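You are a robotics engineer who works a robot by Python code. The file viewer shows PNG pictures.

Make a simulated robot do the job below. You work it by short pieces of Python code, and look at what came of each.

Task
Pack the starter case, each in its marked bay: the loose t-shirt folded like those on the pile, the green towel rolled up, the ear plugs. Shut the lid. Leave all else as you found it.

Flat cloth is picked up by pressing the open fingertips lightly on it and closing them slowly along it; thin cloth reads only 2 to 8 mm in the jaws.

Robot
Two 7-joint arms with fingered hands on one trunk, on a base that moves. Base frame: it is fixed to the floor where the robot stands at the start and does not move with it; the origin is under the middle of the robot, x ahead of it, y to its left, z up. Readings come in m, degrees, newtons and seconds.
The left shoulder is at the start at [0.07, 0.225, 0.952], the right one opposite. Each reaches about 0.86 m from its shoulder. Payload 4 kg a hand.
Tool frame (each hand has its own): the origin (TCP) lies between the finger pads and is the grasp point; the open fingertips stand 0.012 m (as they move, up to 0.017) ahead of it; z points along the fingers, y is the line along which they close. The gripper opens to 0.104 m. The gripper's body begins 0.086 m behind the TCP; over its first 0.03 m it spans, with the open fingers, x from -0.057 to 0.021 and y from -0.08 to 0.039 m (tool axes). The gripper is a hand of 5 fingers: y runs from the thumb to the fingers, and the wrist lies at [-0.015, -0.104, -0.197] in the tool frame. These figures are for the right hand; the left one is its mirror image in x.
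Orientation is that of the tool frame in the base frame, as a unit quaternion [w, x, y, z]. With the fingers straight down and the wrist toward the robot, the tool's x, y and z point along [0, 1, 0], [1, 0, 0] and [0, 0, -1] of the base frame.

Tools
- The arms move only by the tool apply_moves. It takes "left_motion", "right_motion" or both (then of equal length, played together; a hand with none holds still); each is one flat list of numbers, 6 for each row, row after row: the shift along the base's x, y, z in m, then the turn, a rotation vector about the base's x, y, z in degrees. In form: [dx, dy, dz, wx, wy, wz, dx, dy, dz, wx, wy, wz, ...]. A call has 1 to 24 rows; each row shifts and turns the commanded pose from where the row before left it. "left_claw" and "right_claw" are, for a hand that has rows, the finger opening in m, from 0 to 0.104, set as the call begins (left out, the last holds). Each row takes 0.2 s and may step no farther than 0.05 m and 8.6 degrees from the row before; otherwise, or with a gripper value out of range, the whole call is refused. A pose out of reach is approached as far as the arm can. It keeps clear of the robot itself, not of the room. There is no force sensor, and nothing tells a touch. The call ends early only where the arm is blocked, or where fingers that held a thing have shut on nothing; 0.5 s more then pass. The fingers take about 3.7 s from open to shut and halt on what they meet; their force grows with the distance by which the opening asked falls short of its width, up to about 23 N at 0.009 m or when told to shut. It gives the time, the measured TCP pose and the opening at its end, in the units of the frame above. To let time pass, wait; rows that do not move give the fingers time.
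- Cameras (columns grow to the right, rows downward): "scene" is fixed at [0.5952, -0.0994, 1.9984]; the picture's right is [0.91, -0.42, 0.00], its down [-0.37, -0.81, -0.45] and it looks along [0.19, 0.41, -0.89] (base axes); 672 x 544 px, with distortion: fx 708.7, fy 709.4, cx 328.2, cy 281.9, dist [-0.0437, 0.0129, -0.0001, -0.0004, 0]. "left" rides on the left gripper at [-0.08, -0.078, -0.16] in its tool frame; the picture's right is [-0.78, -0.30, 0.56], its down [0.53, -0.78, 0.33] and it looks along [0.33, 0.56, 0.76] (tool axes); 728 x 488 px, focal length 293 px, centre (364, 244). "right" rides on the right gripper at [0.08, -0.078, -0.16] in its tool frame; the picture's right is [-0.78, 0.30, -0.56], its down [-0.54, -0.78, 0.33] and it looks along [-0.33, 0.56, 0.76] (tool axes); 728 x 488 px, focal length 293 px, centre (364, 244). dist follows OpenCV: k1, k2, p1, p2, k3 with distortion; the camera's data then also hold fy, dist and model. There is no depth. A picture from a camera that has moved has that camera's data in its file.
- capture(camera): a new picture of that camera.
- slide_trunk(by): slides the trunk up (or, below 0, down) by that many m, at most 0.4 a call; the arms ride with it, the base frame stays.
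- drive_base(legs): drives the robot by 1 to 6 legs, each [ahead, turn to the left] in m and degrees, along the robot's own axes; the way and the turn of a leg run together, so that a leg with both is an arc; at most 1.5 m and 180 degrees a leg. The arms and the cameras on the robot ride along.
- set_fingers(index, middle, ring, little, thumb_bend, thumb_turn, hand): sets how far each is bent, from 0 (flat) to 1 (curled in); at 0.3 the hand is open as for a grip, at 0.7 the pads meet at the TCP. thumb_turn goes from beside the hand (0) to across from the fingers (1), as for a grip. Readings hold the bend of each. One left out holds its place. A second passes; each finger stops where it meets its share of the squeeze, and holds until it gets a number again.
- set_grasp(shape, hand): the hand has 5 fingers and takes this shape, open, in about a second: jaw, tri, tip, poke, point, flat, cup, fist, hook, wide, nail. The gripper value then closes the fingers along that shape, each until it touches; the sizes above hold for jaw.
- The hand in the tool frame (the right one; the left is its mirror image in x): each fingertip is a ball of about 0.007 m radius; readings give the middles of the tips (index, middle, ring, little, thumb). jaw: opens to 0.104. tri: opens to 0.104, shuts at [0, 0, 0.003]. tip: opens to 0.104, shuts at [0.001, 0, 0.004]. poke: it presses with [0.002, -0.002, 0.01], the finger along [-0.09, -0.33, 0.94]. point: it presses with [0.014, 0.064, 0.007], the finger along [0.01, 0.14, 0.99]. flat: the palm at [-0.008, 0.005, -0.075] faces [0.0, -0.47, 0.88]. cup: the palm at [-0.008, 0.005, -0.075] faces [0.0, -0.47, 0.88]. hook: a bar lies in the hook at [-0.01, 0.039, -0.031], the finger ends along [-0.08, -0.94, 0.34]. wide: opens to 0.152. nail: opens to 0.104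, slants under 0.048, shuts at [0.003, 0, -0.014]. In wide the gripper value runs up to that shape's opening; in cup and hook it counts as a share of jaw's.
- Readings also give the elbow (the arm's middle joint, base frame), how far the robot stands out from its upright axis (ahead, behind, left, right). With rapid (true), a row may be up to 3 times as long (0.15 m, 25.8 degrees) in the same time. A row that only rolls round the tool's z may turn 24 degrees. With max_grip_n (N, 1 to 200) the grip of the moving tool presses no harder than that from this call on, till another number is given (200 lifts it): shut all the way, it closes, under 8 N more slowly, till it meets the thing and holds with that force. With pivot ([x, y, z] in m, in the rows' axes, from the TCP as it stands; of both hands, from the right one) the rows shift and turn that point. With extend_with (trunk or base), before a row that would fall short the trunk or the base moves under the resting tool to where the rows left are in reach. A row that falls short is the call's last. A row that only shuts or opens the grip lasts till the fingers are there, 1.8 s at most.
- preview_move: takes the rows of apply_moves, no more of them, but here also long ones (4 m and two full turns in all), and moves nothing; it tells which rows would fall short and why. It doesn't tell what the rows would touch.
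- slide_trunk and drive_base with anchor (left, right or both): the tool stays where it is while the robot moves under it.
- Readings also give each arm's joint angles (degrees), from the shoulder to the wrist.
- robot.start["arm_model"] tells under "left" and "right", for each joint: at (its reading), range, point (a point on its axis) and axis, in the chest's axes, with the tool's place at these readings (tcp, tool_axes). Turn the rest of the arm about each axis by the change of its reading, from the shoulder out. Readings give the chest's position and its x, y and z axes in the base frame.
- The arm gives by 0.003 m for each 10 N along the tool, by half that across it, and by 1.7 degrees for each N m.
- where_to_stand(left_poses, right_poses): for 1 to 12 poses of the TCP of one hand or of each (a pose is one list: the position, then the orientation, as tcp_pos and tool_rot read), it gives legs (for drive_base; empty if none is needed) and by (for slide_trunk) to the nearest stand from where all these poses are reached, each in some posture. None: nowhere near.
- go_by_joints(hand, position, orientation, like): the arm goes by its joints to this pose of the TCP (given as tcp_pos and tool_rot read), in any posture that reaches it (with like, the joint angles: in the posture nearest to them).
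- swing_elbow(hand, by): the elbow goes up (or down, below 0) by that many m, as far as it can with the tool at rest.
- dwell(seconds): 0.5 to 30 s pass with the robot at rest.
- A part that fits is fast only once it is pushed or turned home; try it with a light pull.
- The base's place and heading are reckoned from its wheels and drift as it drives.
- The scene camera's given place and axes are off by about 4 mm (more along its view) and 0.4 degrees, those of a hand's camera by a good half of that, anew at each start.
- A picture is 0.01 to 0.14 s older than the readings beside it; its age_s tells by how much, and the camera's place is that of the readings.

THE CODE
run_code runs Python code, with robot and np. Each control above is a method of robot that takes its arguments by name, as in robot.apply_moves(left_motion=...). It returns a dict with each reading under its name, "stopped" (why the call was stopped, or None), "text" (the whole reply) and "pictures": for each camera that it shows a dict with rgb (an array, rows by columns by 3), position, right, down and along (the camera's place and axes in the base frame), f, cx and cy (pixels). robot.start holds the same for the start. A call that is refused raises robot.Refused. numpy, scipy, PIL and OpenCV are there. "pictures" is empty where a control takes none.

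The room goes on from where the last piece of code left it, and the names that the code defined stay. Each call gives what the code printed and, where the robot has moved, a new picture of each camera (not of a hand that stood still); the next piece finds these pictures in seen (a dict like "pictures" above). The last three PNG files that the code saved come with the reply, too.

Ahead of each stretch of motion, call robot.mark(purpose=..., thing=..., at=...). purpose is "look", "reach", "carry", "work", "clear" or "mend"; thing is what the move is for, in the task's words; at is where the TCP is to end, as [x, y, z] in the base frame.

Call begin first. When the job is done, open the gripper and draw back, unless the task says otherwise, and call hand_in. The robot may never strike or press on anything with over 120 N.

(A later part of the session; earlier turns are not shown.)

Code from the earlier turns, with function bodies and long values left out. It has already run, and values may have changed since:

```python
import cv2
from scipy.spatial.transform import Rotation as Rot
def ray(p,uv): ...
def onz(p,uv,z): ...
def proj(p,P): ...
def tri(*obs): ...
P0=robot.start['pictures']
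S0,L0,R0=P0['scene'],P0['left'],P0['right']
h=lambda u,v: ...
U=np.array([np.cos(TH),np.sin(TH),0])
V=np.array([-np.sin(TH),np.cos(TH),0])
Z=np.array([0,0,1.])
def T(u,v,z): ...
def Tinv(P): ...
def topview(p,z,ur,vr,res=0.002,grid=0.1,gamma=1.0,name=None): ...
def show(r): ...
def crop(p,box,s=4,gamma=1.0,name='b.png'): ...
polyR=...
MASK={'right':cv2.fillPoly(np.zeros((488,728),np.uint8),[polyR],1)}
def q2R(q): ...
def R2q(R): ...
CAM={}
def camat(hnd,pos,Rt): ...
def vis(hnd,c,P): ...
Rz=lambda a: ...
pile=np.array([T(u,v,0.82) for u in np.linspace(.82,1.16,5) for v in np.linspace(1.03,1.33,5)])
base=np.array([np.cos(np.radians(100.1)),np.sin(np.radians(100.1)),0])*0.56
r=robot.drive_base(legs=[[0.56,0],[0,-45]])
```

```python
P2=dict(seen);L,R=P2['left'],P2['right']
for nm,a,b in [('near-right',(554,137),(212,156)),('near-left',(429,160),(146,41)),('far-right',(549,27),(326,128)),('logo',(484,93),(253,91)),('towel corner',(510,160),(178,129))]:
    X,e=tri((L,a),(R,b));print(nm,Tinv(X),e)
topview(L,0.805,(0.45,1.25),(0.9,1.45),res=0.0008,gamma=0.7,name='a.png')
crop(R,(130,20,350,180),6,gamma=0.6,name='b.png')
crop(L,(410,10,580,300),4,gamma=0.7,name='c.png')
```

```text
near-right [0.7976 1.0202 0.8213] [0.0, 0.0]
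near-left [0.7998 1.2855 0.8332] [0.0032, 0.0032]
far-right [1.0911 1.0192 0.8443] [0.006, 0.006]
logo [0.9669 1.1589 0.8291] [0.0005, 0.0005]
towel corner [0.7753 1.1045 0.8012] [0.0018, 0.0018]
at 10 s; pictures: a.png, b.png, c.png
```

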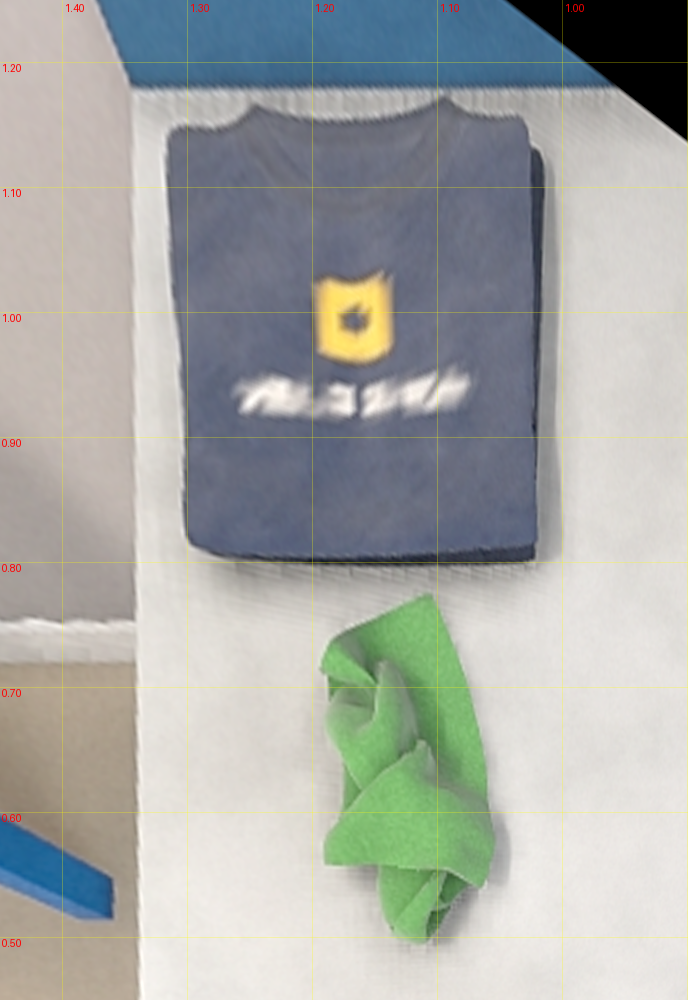

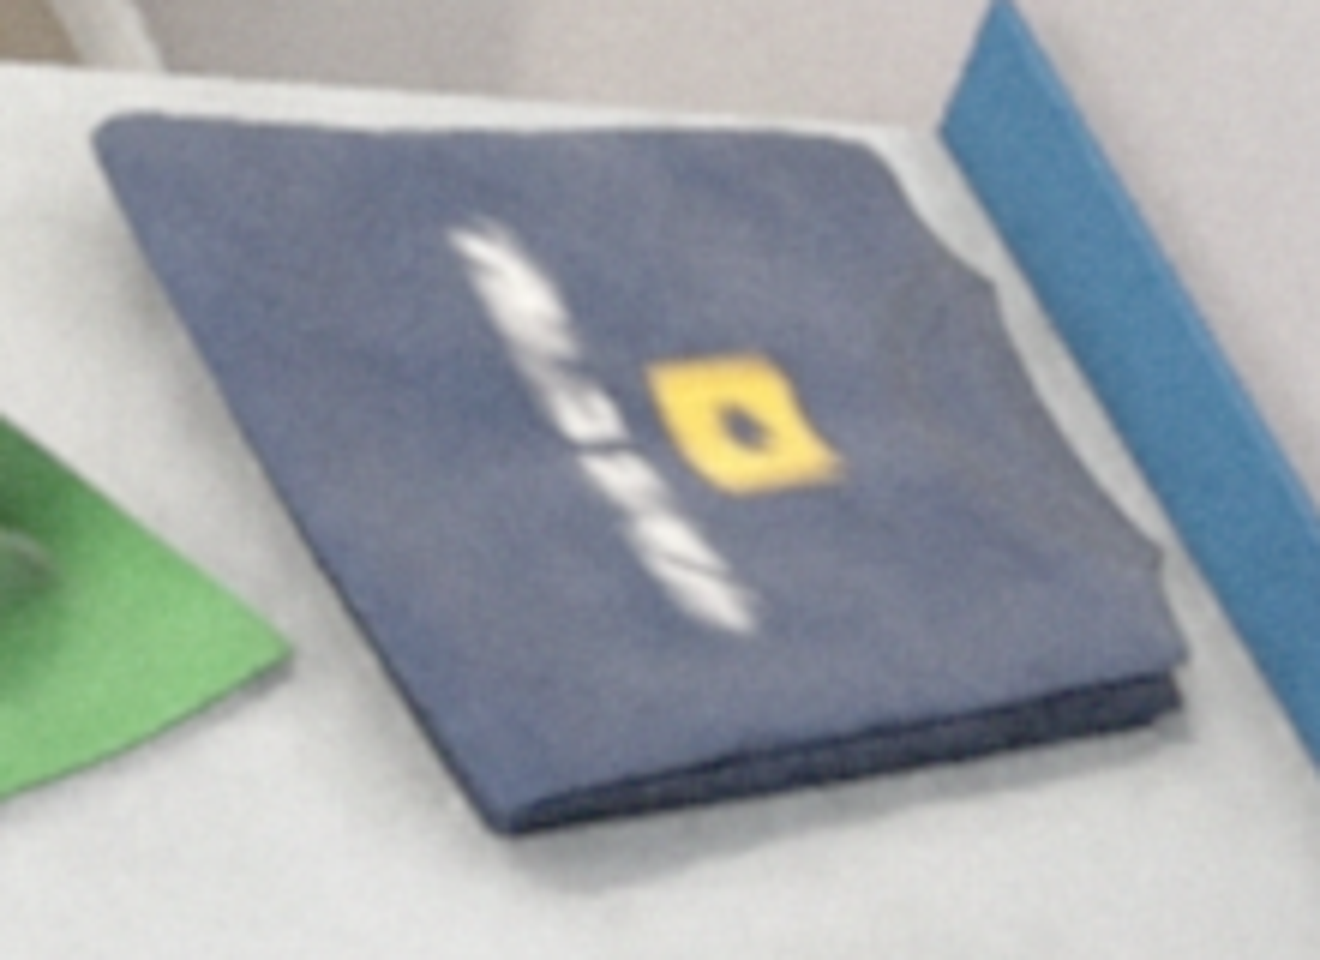

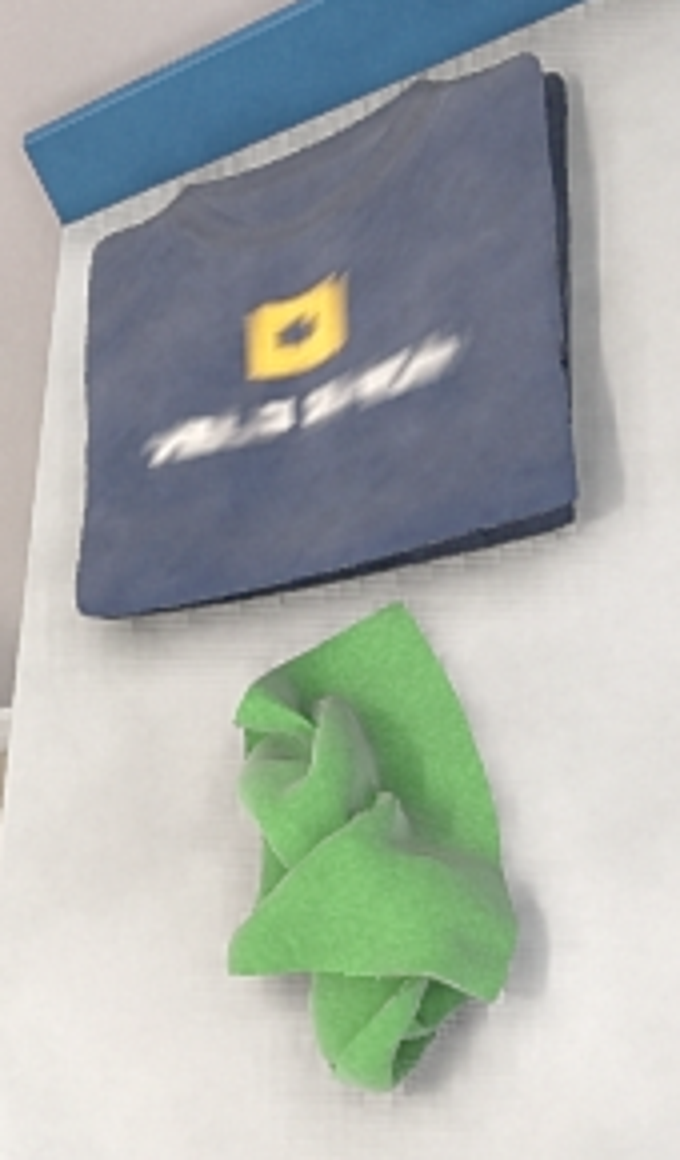

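```python
r=robot.drive_base(legs=[[0,-31.2]])
print(r['text'])
```

```text
time: 12.3
left_tcp_pos: [0.2022, 1.0935, 1.2639]
left_tool_rot: [0.0, 0.54, 0.842, 0.0]
left_opening: 0.1037
left_shape: jaw
left_bend: [0.3, 0.3, 0.3, 0.3, 0.3, 0.97]
left_fingertips: [[-0.0066, 0.0579, 0.0025], [0.0111, 0.0596, 0.0031], [0.0282, 0.06, -0.0001], [0.0435, 0.0567, -0.0187], [0.0, -0.059, 0.0021]]
left_joint angles: [155.7, 28.9, -120.3, 32.9, 116.3, -102.8, 0.3]
left_elbow: [-0.068, 0.968, 1.219]
right_tcp_pos: [0.4263, 0.6262, 1.227]
right_tool_rot: [-0.002, 0.54, 0.841, 0.001]
right_opening: 0.1037
right_shape: jaw
right_bend: [0.3, 0.3, 0.3, 0.3, 0.3, 0.97]
right_fingertips: [[0.0053, 0.0575, 0.0027], [-0.0107, 0.0583, 0.0037], [-0.0282, 0.0584, 0.0], [-0.0428, 0.0571, -0.019], [0.0, -0.0581, 0.002]]
right_joint angles: [152.0, 20.4, -105.6, 57.0, 113.0, -97.4, 35.0]
right_elbow: [0.24, 0.349, 1.228]
trunk travel left (down, up): [-0.447, 0.493]
robot x, y, heading: [-0.0981, 0.5486, 24.7]
stands out: [0.58, 0.27, 0.45, 0.4]
chest position: [-0.0969, 0.5481, 0.9519]
chest axes: [[0.9089, 0.4169, -0.0001], [-0.4169, 0.9089, 0.0004], [0.0003, -0.0003, 1.0]]
at 12 s; pictures: scene, right, left
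```

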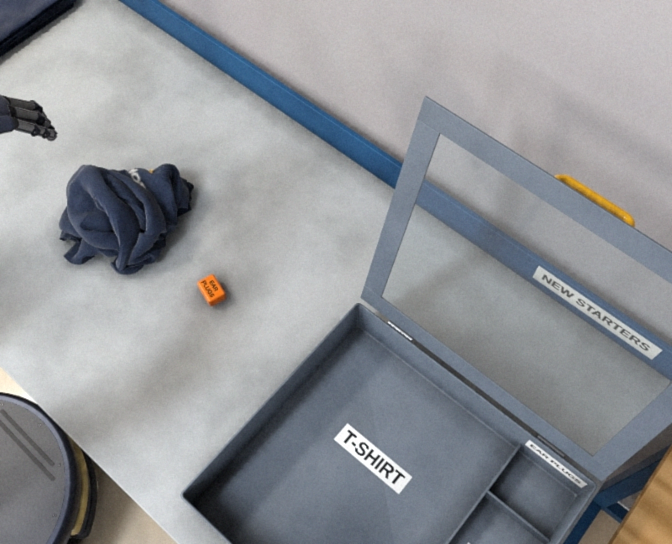

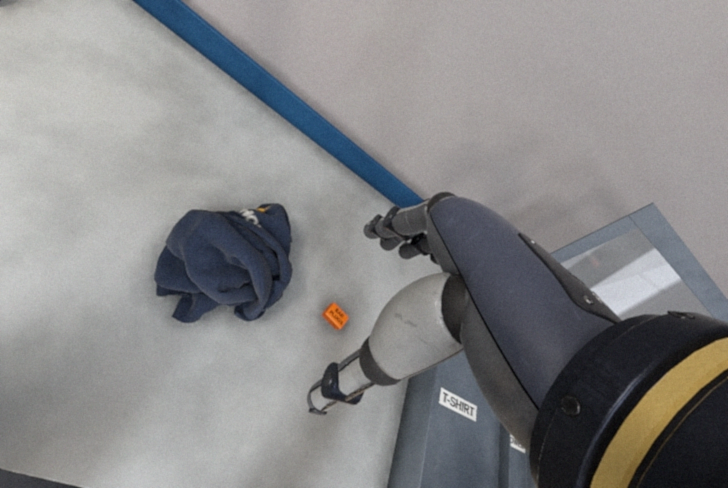

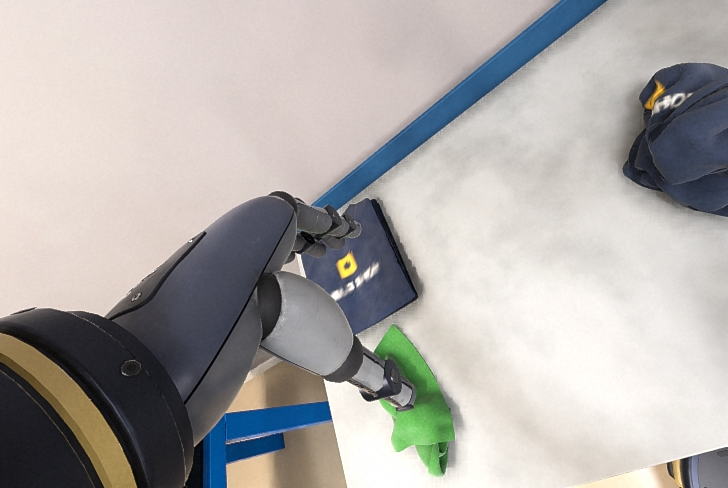

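```python
P3=dict(seen);L,R,S=P3['left'],P3['right'],P3['scene']
print('plugs',Tinv(onz(R,(335.5,315.5),0.791)),Tinv([0.6413,0.5327,0.7908]))
print('label',Tinv(onz(R,(442,388),0.79)),Tinv([0.76,0.1904,0.792]))
def enh(p,box,s,name,lo=20,hi=130,g=0.8):
    im=(p['rgb'] if isinstance(p,dict) else p).astype(float)
    im=(255*np.clip((im-lo)/(hi-lo),0,1)**g).astype(np.uint8)
    return crop(im,box,s,name=name)
enh(R,(140,190,310,335),7,'a.png')
enh(L,(600,50,728,230),6,'b.png')
def avg(cam,n=6):
    ims=[];
    for i in range(n):
        p=robot.capture(camera=cam)['pictures'][cam];ims.append(p['rgb'].astype(float))
    p=dict(p);p['rgb']=np.mean(ims,0).round().astype(np.uint8);print(cam,'noise',np.std(ims,0).mean())
    return p
Sa=avg('scene')
enh(Sa,(40,145,220,295),7,'c.png')
```

```text
plugs [0.7953 0.2143 0.791 ] [0.8056 0.2146 0.7908]
label [ 0.7637 -0.1424  0.79  ] [ 0.7698 -0.1459  0.792 ]
scene noise 1.9507198438945783
at 12 s; pictures: a.png, b.png, c.png
```

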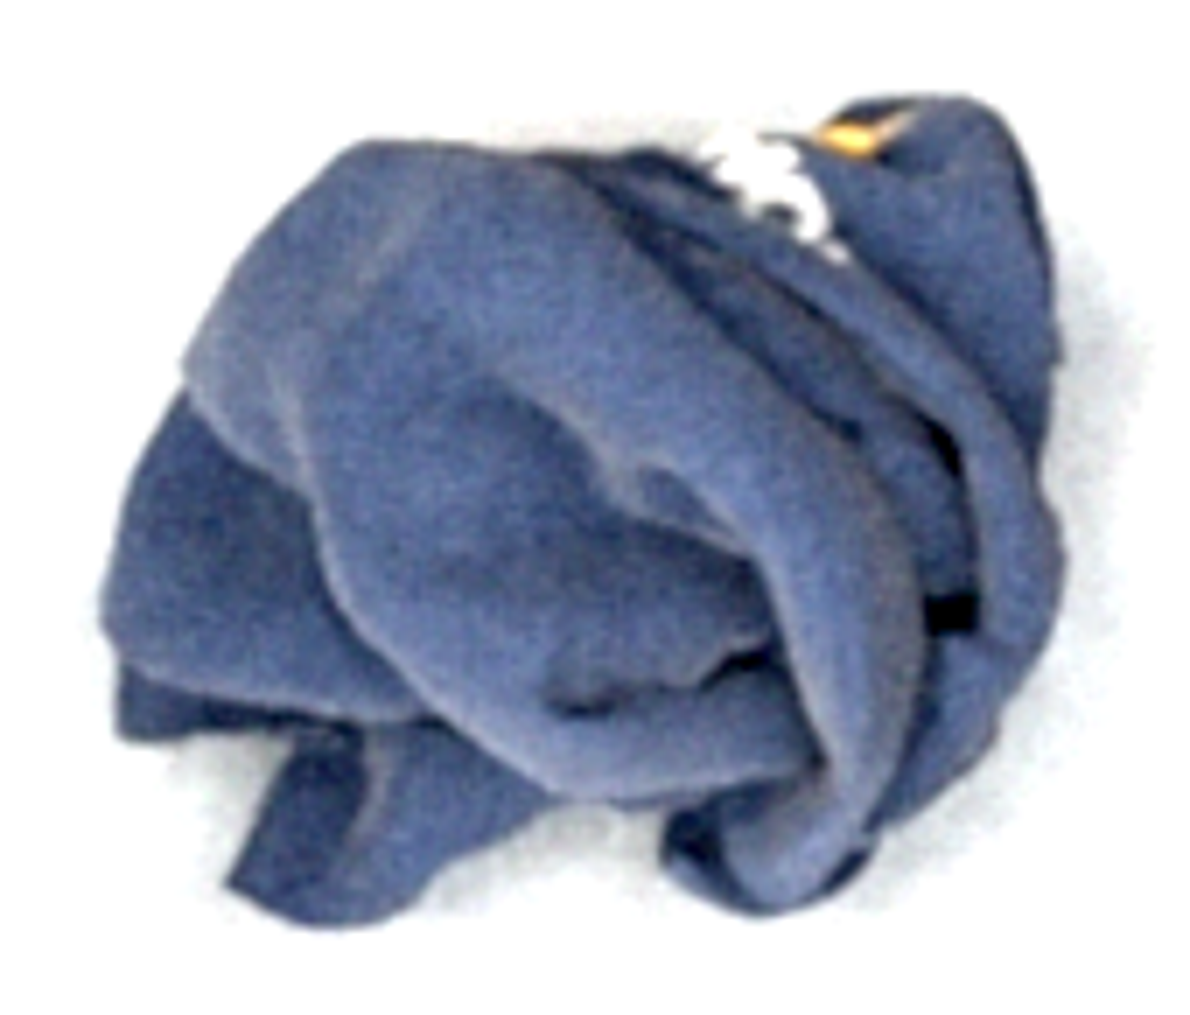

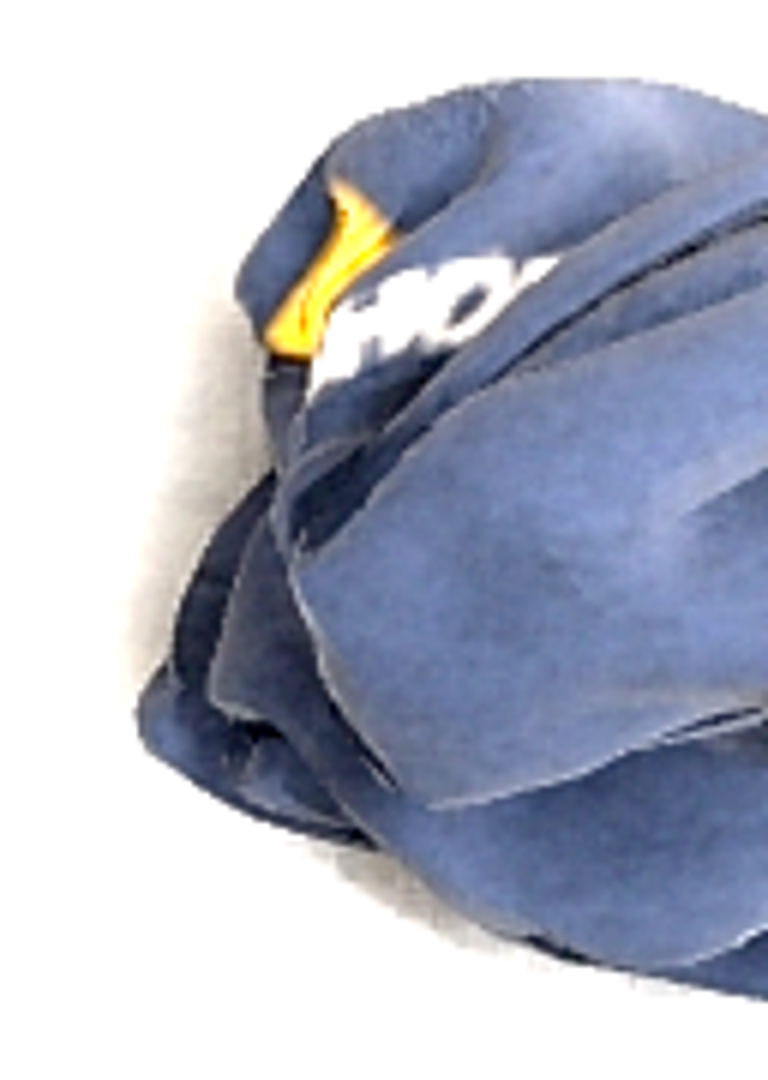

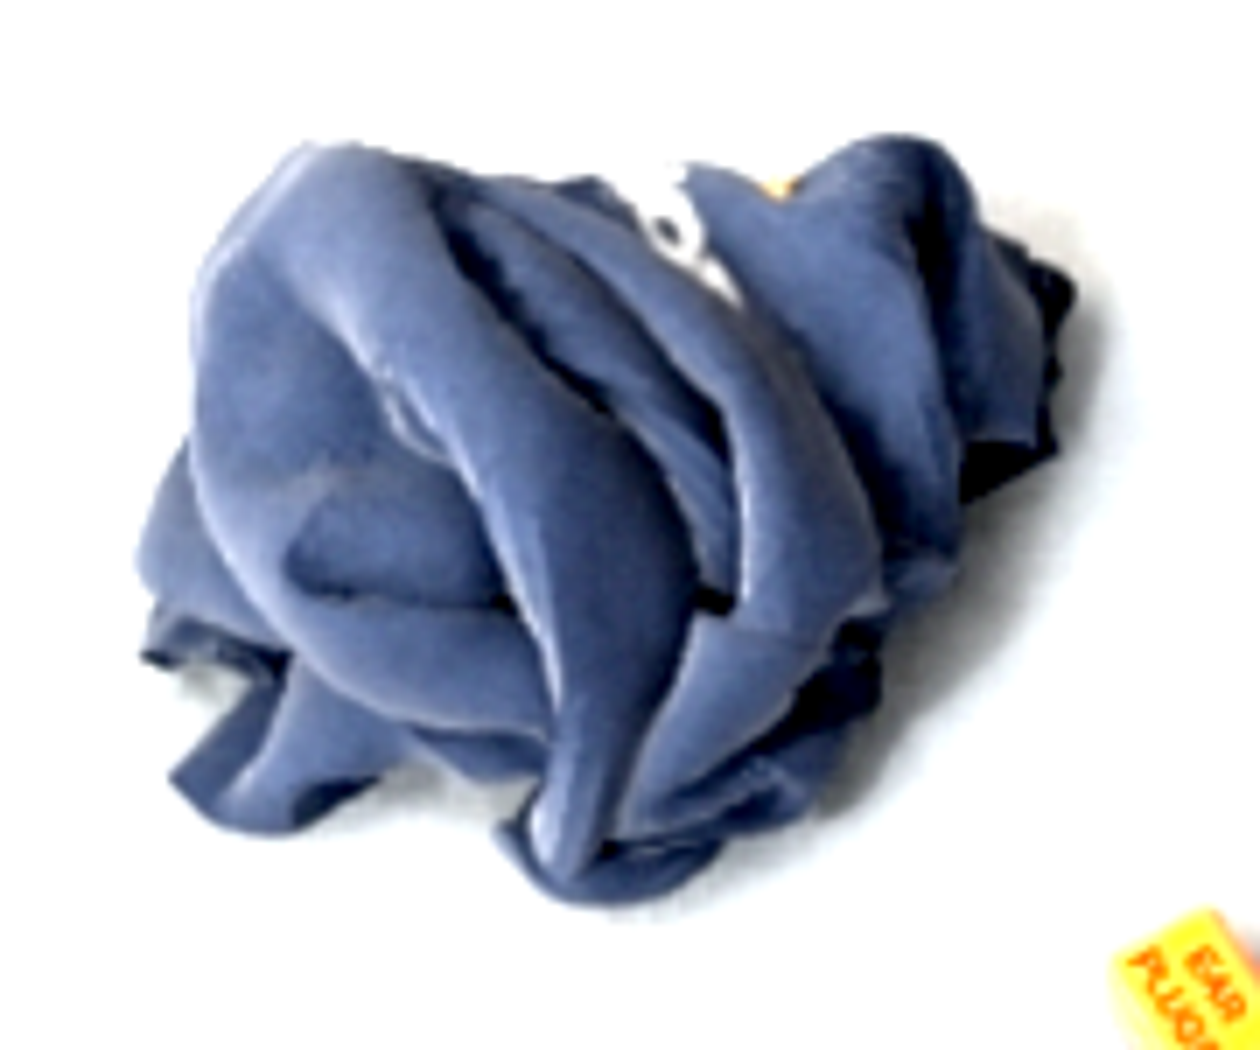

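```python
# drift: hand-camera frame minus scene frame (table axes), from plugs and label
def shifted(p,d): 
    q=dict(p);q['position']=np.array(p['position'])+d;return q
DR=T(-0.008,0.001,0)
Ss=shifted(Sa,DR)
zs=lambda u,v:(40+u/7-.43,145+v/7-.43)
zr=lambda u,v:(140+u/7-.43,190+v/7-.43)
zl=lambda u,v:(600+u/6-.42,50+v/6-.42)
for nm,obs in [('lobe tip',[(Ss,zs(168,778)),(R,zr(225,885))]),('left tip',[(Ss,zs(140,657)),(R,zr(117,738))]),('peak',[(Ss,zs(310,142)),(R,zr(370,143)),(L,zl(300,580))]),
  ('O',[(Ss,zs(668,228)),(R,zr(790,205)),(L,zl(465,300))]),('hole',[(Ss,zs(712,598)),(R,zr(950,612))]),('near lobe',[(Ss,zs(565,875)),(R,zr(780,900))]),('far bump',[(Ss,zs(895,135)),(R,zr(965,97))])]:
    X,e=tri(*obs);print(nm,Tinv(X),e)
print('far tip',Tinv(onz(Ss,zs(1073,290),0.785)),Tinv(onz(Ss,zs(1055,452),0.785)))

RT=np.stack([V,U,-Z],1)   # fingers down, wrist to the robot, table-aligned
def ori(yaw=0,pitch=0,roll=0):
    # yaw about Z (left +), pitch>0 tips the fingers forward, roll about the tool's y
    return Rz(yaw)@RT@Rot.from_euler('x',-pitch,degrees=True).as_matrix()@Rot.from_euler('y',roll,degrees=True).as_matrix()
print(Tinv(ori(0,30)[:,2]),Tinv(ori(0,0,30)[:,2]))
ST={};CMD={}
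def sync(r):
    ST.update({k:v for k,v in r.items() if k not in('pictures',)})
    for hnd in('left','right'): CMD[hnd]=(np.array(ST[hnd+'_tcp_pos'],float),q2R(ST[hnd+'_tool_rot']))
sync(r)
from scipy.spatial.transform import Slerp
from scipy.interpolate import PchipInterpolator
def path(hnd,wps,smooth=True,start=None):
    p0,R0_=start or CMD[hnd]
    ps=[p0];Rs=[R0_]
    for w in wps:
        ps.append(T(*w[0]) if w[0] is not None else ps[-1]);Rs.append(w[1] if len(w)>1 and w[1] is not None else Rs[-1])
    return np.array(ps),Rot.from_matrix(np.array(Rs))
def plan(left=None,right=None,step=0.045,ang=8.0,smooth=True,minrows=1):
    H={k:path(k,w) for k,w in(('left',left),('right',right)) if w}
    n=len(next(iter(H.values()))[0]);assert all(len(v[0])==n for v in H.values())
    cost=np.zeros(n-1)
    for ps,Rs in H.values():
        cost=np.maximum(cost,np.linalg.norm(np.diff(ps,axis=0),axis=1)/step)
        cost=np.maximum(cost,np.degrees((Rs[1:]*Rs[:-1].inv()).magnitude())/ang)
    cost=np.maximum(cost,1e-3);t=np.r_[0,np.cumsum(cost)]
    tt=np.linspace(0,t[-1],600);D={};c=np.zeros(599)
    for k,(ps,Rs) in H.items():
        pp=PchipInterpolator(t,ps@np.stack([U,V,Z],1))(tt)@np.stack([U,V,Z],0) if smooth and n>2 else np.stack([np.interp(tt,t,ps[:,i]) for i in range(3)],1)
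        RR=Slerp(t,Rs)(np.clip(tt,0,t[-1]));D[k]=(pp,Slerp(t,Rs))
        c=np.maximum(c,np.linalg.norm(np.diff(pp,axis=0),axis=1)/step);c=np.maximum(c,np.degrees((RR[1:]*RR[:-1].inv()).magnitude())/ang)
    s=np.r_[0,np.cumsum(np.maximum(c,1e-9))];N=max(minrows,int(np.ceil(s[-1]-1e-6)))
    ts=np.clip(np.interp(np.linspace(0,s[-1],N+1),s,tt),0,t[-1]);rows={}
    for k,(pp,sl) in D.items():
        q=np.stack([np.interp(ts,tt,pp[:,i]) for i in range(3)],1);RR=sl(ts)
        rows[k]=np.hstack([np.diff(q,axis=0),np.degrees((RR[1:]*RR[:-1].inv()).as_rotvec())])
    return rows
def pv(left=None,right=None,**kw):
    rows=plan(left,right,**kw);N=len(next(iter(rows.values())))
    if N>24:
        kw=dict(kw);f=N/23.;kw['step']=kw.get('step',0.045)*f;kw['ang']=kw.get('ang',8.)*f;rows=plan(left,right,**kw)
    r=robot.preview_move(**{k+'_motion':[float(x) for x in v.ravel()] for k,v in rows.items()})
    print('rows',N,r['text'][:900]);return r
def brief():
    for hnd in('left','right'):
        m=np.array(ST[hnd+'_tcp_pos']);e=np.degrees(Rot.from_matrix(q2R(ST[hnd+'_tool_rot'])@CMD[hnd][1].T).magnitude())
        print(hnd,Tinv(m),'err',Tinv(m-CMD[hnd][0]),round(e,1),'open',ST[hnd+'_opening'],'q',ST[hnd+'_joint angles'],'elbow',Tinv(ST[hnd+'_elbow']).round(2))
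    print('t',ST['time'],'chest',Tinv(ST['chest position']),'stopped',ST['stopped'])
def play(rows,lc=None,rc=None,quiet=False,**kw):
    N=len(next(iter(rows.values())));k=int(np.ceil(N/24));cuts=np.linspace(0,N,k+1).round().astype(int)
    for a,b in zip(cuts[:-1],cuts[1:]):
        args={h_+'_motion':[float(x) for x in v[a:b].ravel()] for h_,v in rows.items()}
        if a==0:
            if lc is not None: args['left_claw']=lc
            if rc is not None: args['right_claw']=rc
        r=robot.apply_moves(**args,**kw)
        ST.update({k_:v for k_,v in r.items() if k_!='pictures'})
        for h_,v in rows.items():
            p,Rm=CMD[h_]
            for row in v[a:b]: p=p+row[:3];Rm=Rot.from_rotvec(np.radians(row[3:])).as_matrix()@Rm
            CMD[h_]=(p,Rm)
        if r['stopped']:
            brief();print(r['text'][:600]);sync(r);raise RuntimeError('stopped: '+str(r['stopped']))
    if not quiet: brief()
    return r
def go(left=None,right=None,lc=None,rc=None,step=0.045,ang=8.0,smooth=True,minrows=1,quiet=False,**kw):
    return play(plan(left,right,step,ang,smooth,minrows),lc,rc,quiet,**kw)
def grip(lc=None,rc=None,n=1,**kw):
    rows={}
    if lc is not None: rows['left']=np.zeros((n,6))
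    if rc is not None: rows['right']=np.zeros((n,6))
    return play(rows,lc,rc,**kw)
def mark(purpose,thing,at): robot.mark(purpose=purpose,thing=thing,at=[round(float(x),3) for x in T(*at)])
brief()
```

```text
lobe tip [0.6608 0.4951 0.7752] [0.002, 0.002]
left tip [0.6819 0.5355 0.7701] [0.0021, 0.0021]
peak [0.8036 0.5556 0.877 ] [0.0034, 0.0052, 0.0029]
O [0.8568 0.4712 0.858 ] [0.0029, 0.0049, 0.0028]
hole [0.7871 0.3819 0.8379] [0.0002, 0.0002]
near lobe [0.7112 0.377  0.79  ] [0.0012, 0.0012]
far bump [0.9257 0.4524 0.8444] [0.0015, 0.0015]
far tip [0.9418 0.4113 0.785 ] [0.8988 0.3751 0.785 ]
[ 0.5   -0.    -0.866] [-0.     0.5   -0.866]
left [0.6422 0.9078 1.2639] err [0. 0. 0.] 0.0 open 0.1037 q [155.7, 28.9, -120.3, 32.9, 116.3, -102.8, 0.3] elbow [0.34 0.91 1.22]
right [0.6496 0.3896 1.227 ] err [0. 0. 0.] 0.0 open 0.1037 q [152.0, 20.4, -105.6, 57.0, 113.0, -97.4, 35.0] elbow [0.36 0.22 1.23]
t 12.3 chest [0.1419 0.5382 0.9519] stopped None
at 12 s; pictures: none, as the robot has not moved
```

```python
pv(right=[((0.90,0.38,0.97),ori(30,15))])
pv(right=[((0.90,0.38,0.97),ori(30,15)),((0.92,0.40,0.79),ori(30,10))])
pv(right=[((0.90,0.38,0.97),ori(0,15)),((0.92,0.40,0.79),ori(-40,10))])
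pv(right=[((0.90,0.38,0.97),ori(30,15)),((0.92,0.40,0.79),ori(30,10)),((0.8,0.45,1.5),ori(30,70))])
for yaw in(0,30,60):
    c=camat('right',T(0.90,0.38,0.97),ori(yaw,15));print(yaw,Tinv(c['position']),vis('right',c,[T(.94,.41,.785),T(.90,.375,.785),T(.925,.45,.844),T(.8,.38,.8)]))
```

```text
rows 8 every row is in reach
right fingertips at the last pose, as now bent (base frame): [[0.685, 0.772, 0.982], [0.7, 0.764, 0.982], [0.713, 0.753, 0.986], [0.721, 0.739, 1.004], [0.625, 0.676, 0.953]]
rows 13 every row is in reach
right fingertips at the last pose, as now bent (base frame): [[0.695, 0.8, 0.797], [0.71, 0.791, 0.797], [0.723, 0.78, 0.8], [0.733, 0.768, 0.819], [0.634, 0.702, 0.778]]
rows 14 every row is in reach
right fingertips at the last pose, as now bent (base frame): [[0.724, 0.74, 0.797], [0.721, 0.723, 0.796], [0.716, 0.707, 0.8], [0.707, 0.694, 0.819], [0.611, 0.765, 0.778]]
rows 30 right hand would fall short: row 23 (row 23: joint 4 at its end (1 is at the shoulder); short by 0.027 m and 1.0 degrees; the last pose is in reach with the trunk moved by 0.1 m; with extend_with the robot looks for a place from which the rows are in reach)
right fingertips at the last pose, as now bent (base frame): [[0.545, 0.766, 1.554], [0.56, 0.757, 1.554], [0.572, 0.745, 1.556], [0.573, 0.721, 1.56], [0.527, 0.729, 1.444]]
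0 [0.7835 0.4607 1.1039] (array([1, 1, 1, 0]), array([[241.7334, 326.2398],
       [255.2841, 374.8598],
       [217.3812, 297.4679],
       [201.4457, 499.7931]]))
30 [0.7588 0.3917 1.1039] (array([1, 1, 1, 1]), array([[264.6987, 328.2007],
       [253.6837, 377.0207],
       [254.3173, 282.5764],
       [145.3091, 458.6745]]))
60 [0.7719 0.3195 1.1039] (array([1, 1, 1, 1]), array([[283.0013, 340.6232],
       [251.3127, 378.1183],
       [289.7929, 286.8396],
       [129.6112, 388.0498]]))
at 12 s; pictures: scene
```

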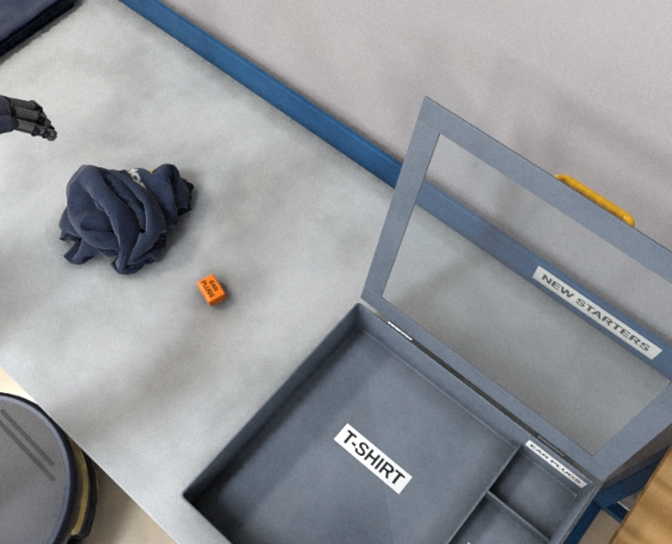

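```python
c=camat('left',T(0.74,0.68,1.0),ori(-35,10));print(Tinv(c['position']),vis('left',c,[T(.66,.495,.775),T(.68,.535,.77),T(.8,.62,.8),T(.925,.45,.844),T(.71,.377,.8)]))
mark('reach','loose t-shirt',(0.90,0.38,0.97))
r=go(left=[((0.72,0.68,1.0),ori(-35,10))],right=[((0.90,0.37,0.97),ori(35,15))],lc=0.06,rc=0.06)
```

```text
[0.6075 0.6733 1.1429] (array([1, 1, 1, 1, 1]), array([[640.0237, 248.443 ],
       [599.9747, 276.8493],
       [456.1324, 291.2723],
       [430.8729, 156.1329],
       [625.9235, 138.7163]]))
left [0.7194 0.6802 0.9996] err [-0.0006  0.0002 -0.0004] 0.2 open 0.0603 q [134.6, 44.7, -112.3, 95.2, 110.6, -52.2, 14.5] elbow [0.39 0.98 1.12]
right [0.8995 0.3705 0.9703] err [-0.0005  0.0005  0.0003] 0.5 open 0.0603 q [109.4, 27.0, -95.0, 48.0, 113.3, -53.7, -16.3] elbow [0.5  0.18 1.05]
t 14.5 chest [0.1412 0.5388 0.9528] stopped None
at 15 s; pictures: scene, right, left
```

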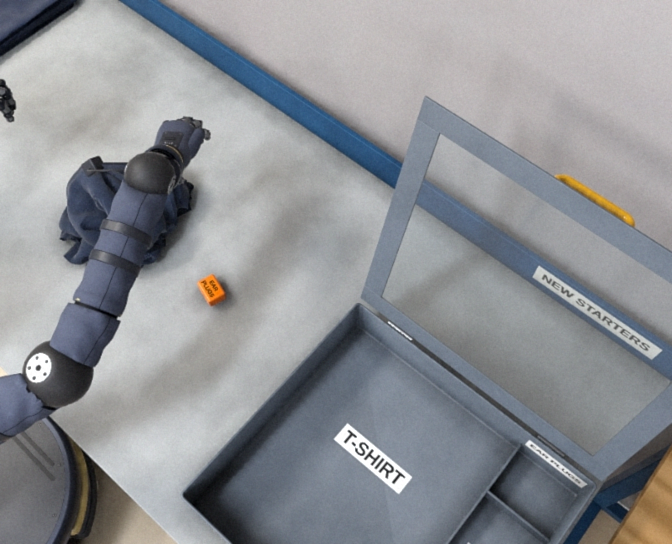

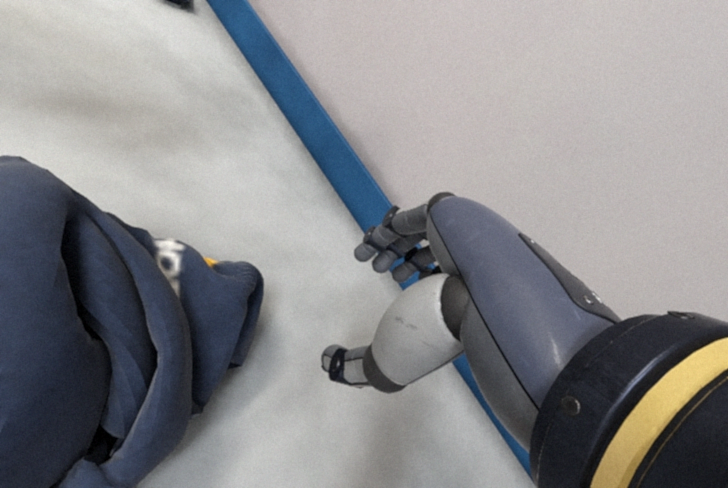

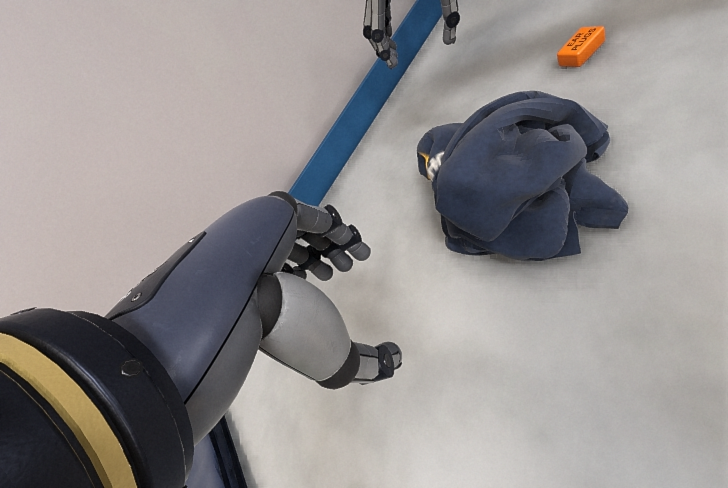

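```python
La=avg('left',5);Ra=avg('right',6);P4=dict(left=La,right=Ra)
enh(La,(405,80,640,270),5,'a.png',lo=25,hi=140)
enh(Ra,(0,140,280,488),3.5,'b.png',lo=20,hi=120)
```

```text
left noise 5.826663111946215
right noise 5.584976683247821
at 15 s; pictures: a.png, b.png
```

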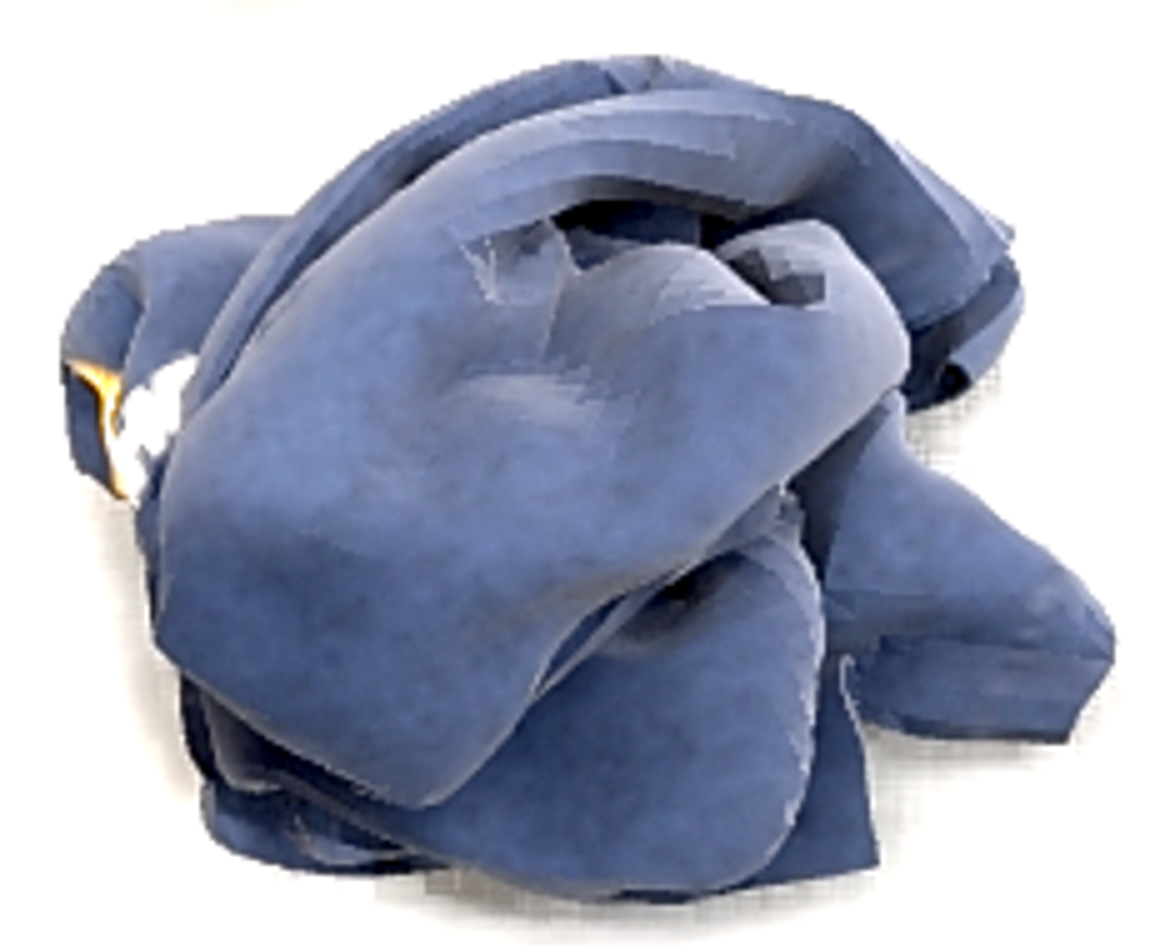

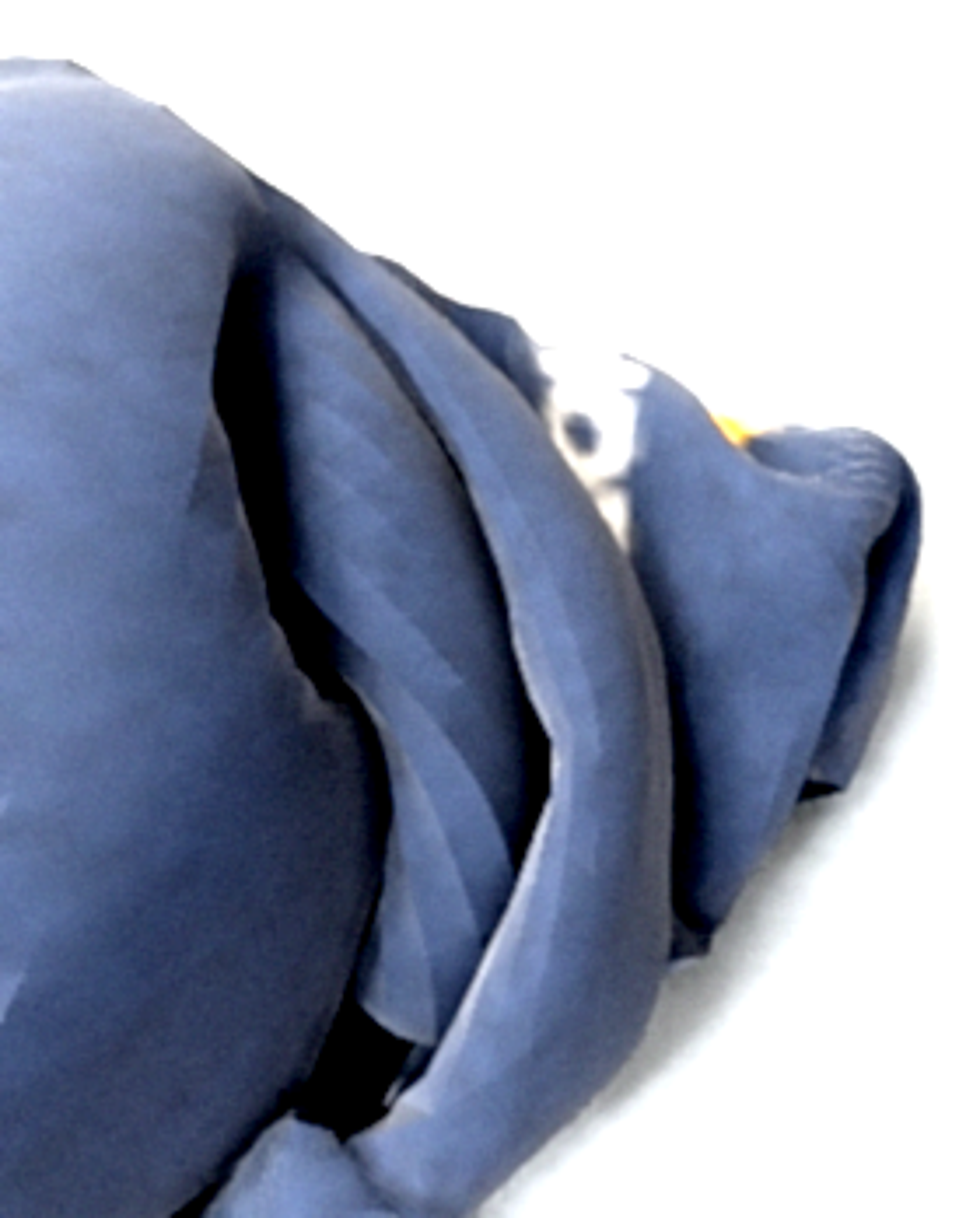

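```python
zr2=lambda u,v:(u/3.5-.36,140+v/3.5-.36)
zl2=lambda u,v:(405+u/5-.4,80+v/5-.4)
for nm,obs in [('O',[(Ra,zr2(581,433)),(L,zl(465,300)),(R,zr(790,205))]),('cuff corner',[(Ra,zr2(845,785)),(Ss,zs(1032,445))]),('fold end',[(Ra,zr2(712,930)),(Ss,zs(950,560))]),('rib',[(Ra,zr2(880,470)),(Ss,zs(900,170))]),
 ('dark start',[(Ra,zr2(880,545)),(Ss,zs(925,215))]),('lobe tip',[(La,zl2(1067,742)),(R,zr(225,885))]),('left tip',[(La,zl2(878,866)),(R,zr(117,738))])]:
    X,e=tri(*obs);print(nm,Tinv(X),e)
topview(Ss,0.80,(0.62,1.0),(0.3,0.68),res=0.0004,grid=0.05,gamma=0.55,name='a.png')
```

```text
O [0.8499 0.4757 0.8701] [0.0018, 0.0007, 0.0011]
cuff corner [0.8974 0.383  0.7836] [0.0007, 0.0007]
fold end [0.8519 0.37   0.7882] [0.0008, 0.0008]
rib [0.9241 0.4519 0.8342] [0.0041, 0.0041]
dark start [0.9159 0.4333 0.8327] [0.0011, 0.0011]
lobe tip [0.6555 0.494  0.8062] [0.0011, 0.0011]
left tip [0.6737 0.5314 0.8102] [0.001, 0.001]
at 15 s; pictures: a.png
```

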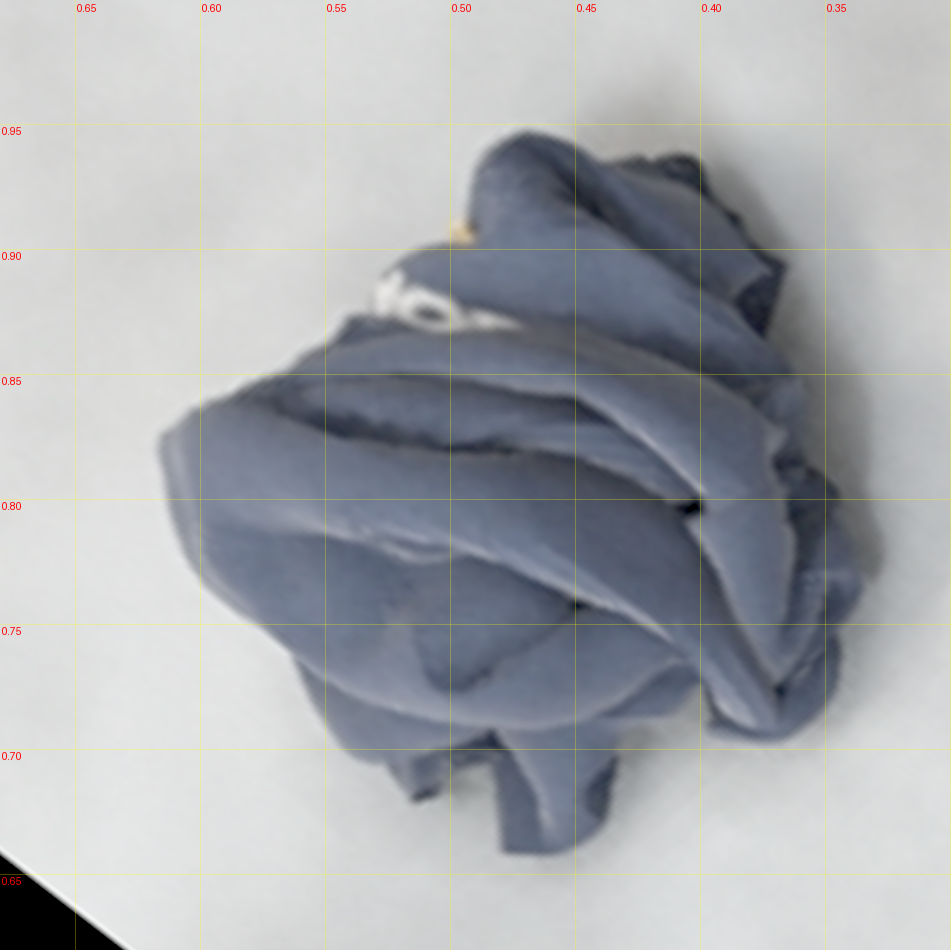

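```python
def footline(p,maskh=None,zg=0.78,vr=(-0.1,1.3)):
    # backboard foot: first blue pixel going outward along u
    out=[];im=p['rgb'].astype(float)
    for v in np.arange(vr[0],vr[1],0.02):
        us=np.arange(1.12,1.30,0.0005);q=proj(p,[T(u,v,zg) for u in us])
        if not np.isfinite(q).all() or q[:,0].min()<2 or q[:,0].max()>im.shape[1]-3 or q[:,1].min()<2 or q[:,1].max()>im.shape[0]-3: continue
        c=cv2.remap(im.astype(np.float32),q[:,0].astype(np.float32)[None],q[:,1].astype(np.float32)[None],cv2.INTER_LINEAR)[0]
        rr=c[:,0];b=c[:,2]-c[:,0]
        if b.max()<45 or rr[:20].mean()<130 or abs(b[:20].mean())>15: continue
        i1=np.argmax(b>0.5*b.max());
        if i1<30 or rr[:i1-20].min()<110: continue
        out.append((us[i1],v))
    return np.array(out)
for zg in(0.77,0.79):
  print('z',zg)
  for nm,p in(('R3',R),('L3',L),('La',La),('Ra',Ra),('S',Sa),('L0',L0),('R2',P2['right']),('L2',P2['left'])):
    o=footline(p,zg=zg)
    if len(o)>2: print(nm,len(o),o[:,1].min().round(2),o[:,1].max().round(2),'u',np.median(o[:,0]).round(4),'slope',np.polyfit(o[:,1],o[:,0],1)[0].round(4),'cam',Tinv(p['position']))
crop(La,(545,15,620,80),12,name='a.png');crop(R,(310,290,360,340),16,name='b.png');crop(Sa,(185,265,240,315),16,name='c.png')
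```

```text
z 0.77
R3 36 0.22 0.92 u 1.2237 slope 0.0026 cam [0.5724 0.4703 1.3866]
L3 33 0.36 1.0 u 1.2245 slope 0.0008 cam [0.5634 0.8267 1.4229]
La 24 0.08 0.54 u 1.2502 slope -0.0036 cam [0.5868 0.6736 1.1424]
Ra 36 0.06 1.04 u 1.2345 slope 0.0044 cam [0.7573 0.3704 1.1032]
S 42 -0.06 0.84 u 1.2245 slope 0.0019 cam [ 0.4986 -0.3399  1.9984]
L0 13 -0.08 0.34 u 1.2325 slope 0.0069 cam [0.5037 0.0865 1.4229]
R2 16 0.52 1.0 u 1.221 slope -0.0213 cam [0.5449 0.7045 1.387 ]
z 0.79
R3 34 0.22 0.88 u 1.2025 slope 0.0025 cam [0.5724 0.4703 1.3866]
L3 32 0.38 1.0 u 1.2042 slope 0.0005 cam [0.5634 0.8267 1.4229]
La 23 0.1 0.54 u 1.215 slope -0.0025 cam [0.5868 0.6736 1.1424]
Ra 35 0.04 1.0 u 1.206 slope 0.0049 cam [0.7573 0.3704 1.1032]
S 41 -0.08 0.8 u 1.2125 slope 0.0017 cam [ 0.4986 -0.3399  1.9984]
L0 12 -0.08 0.32 u 1.21 slope 0.0075 cam [0.5037 0.0865 1.4229]
R2 16 0.52 1.0 u 1.1987 slope -0.0314 cam [0.5449 0.7045 1.387 ]
at 15 s; pictures: a.png, b.png, c.png
```

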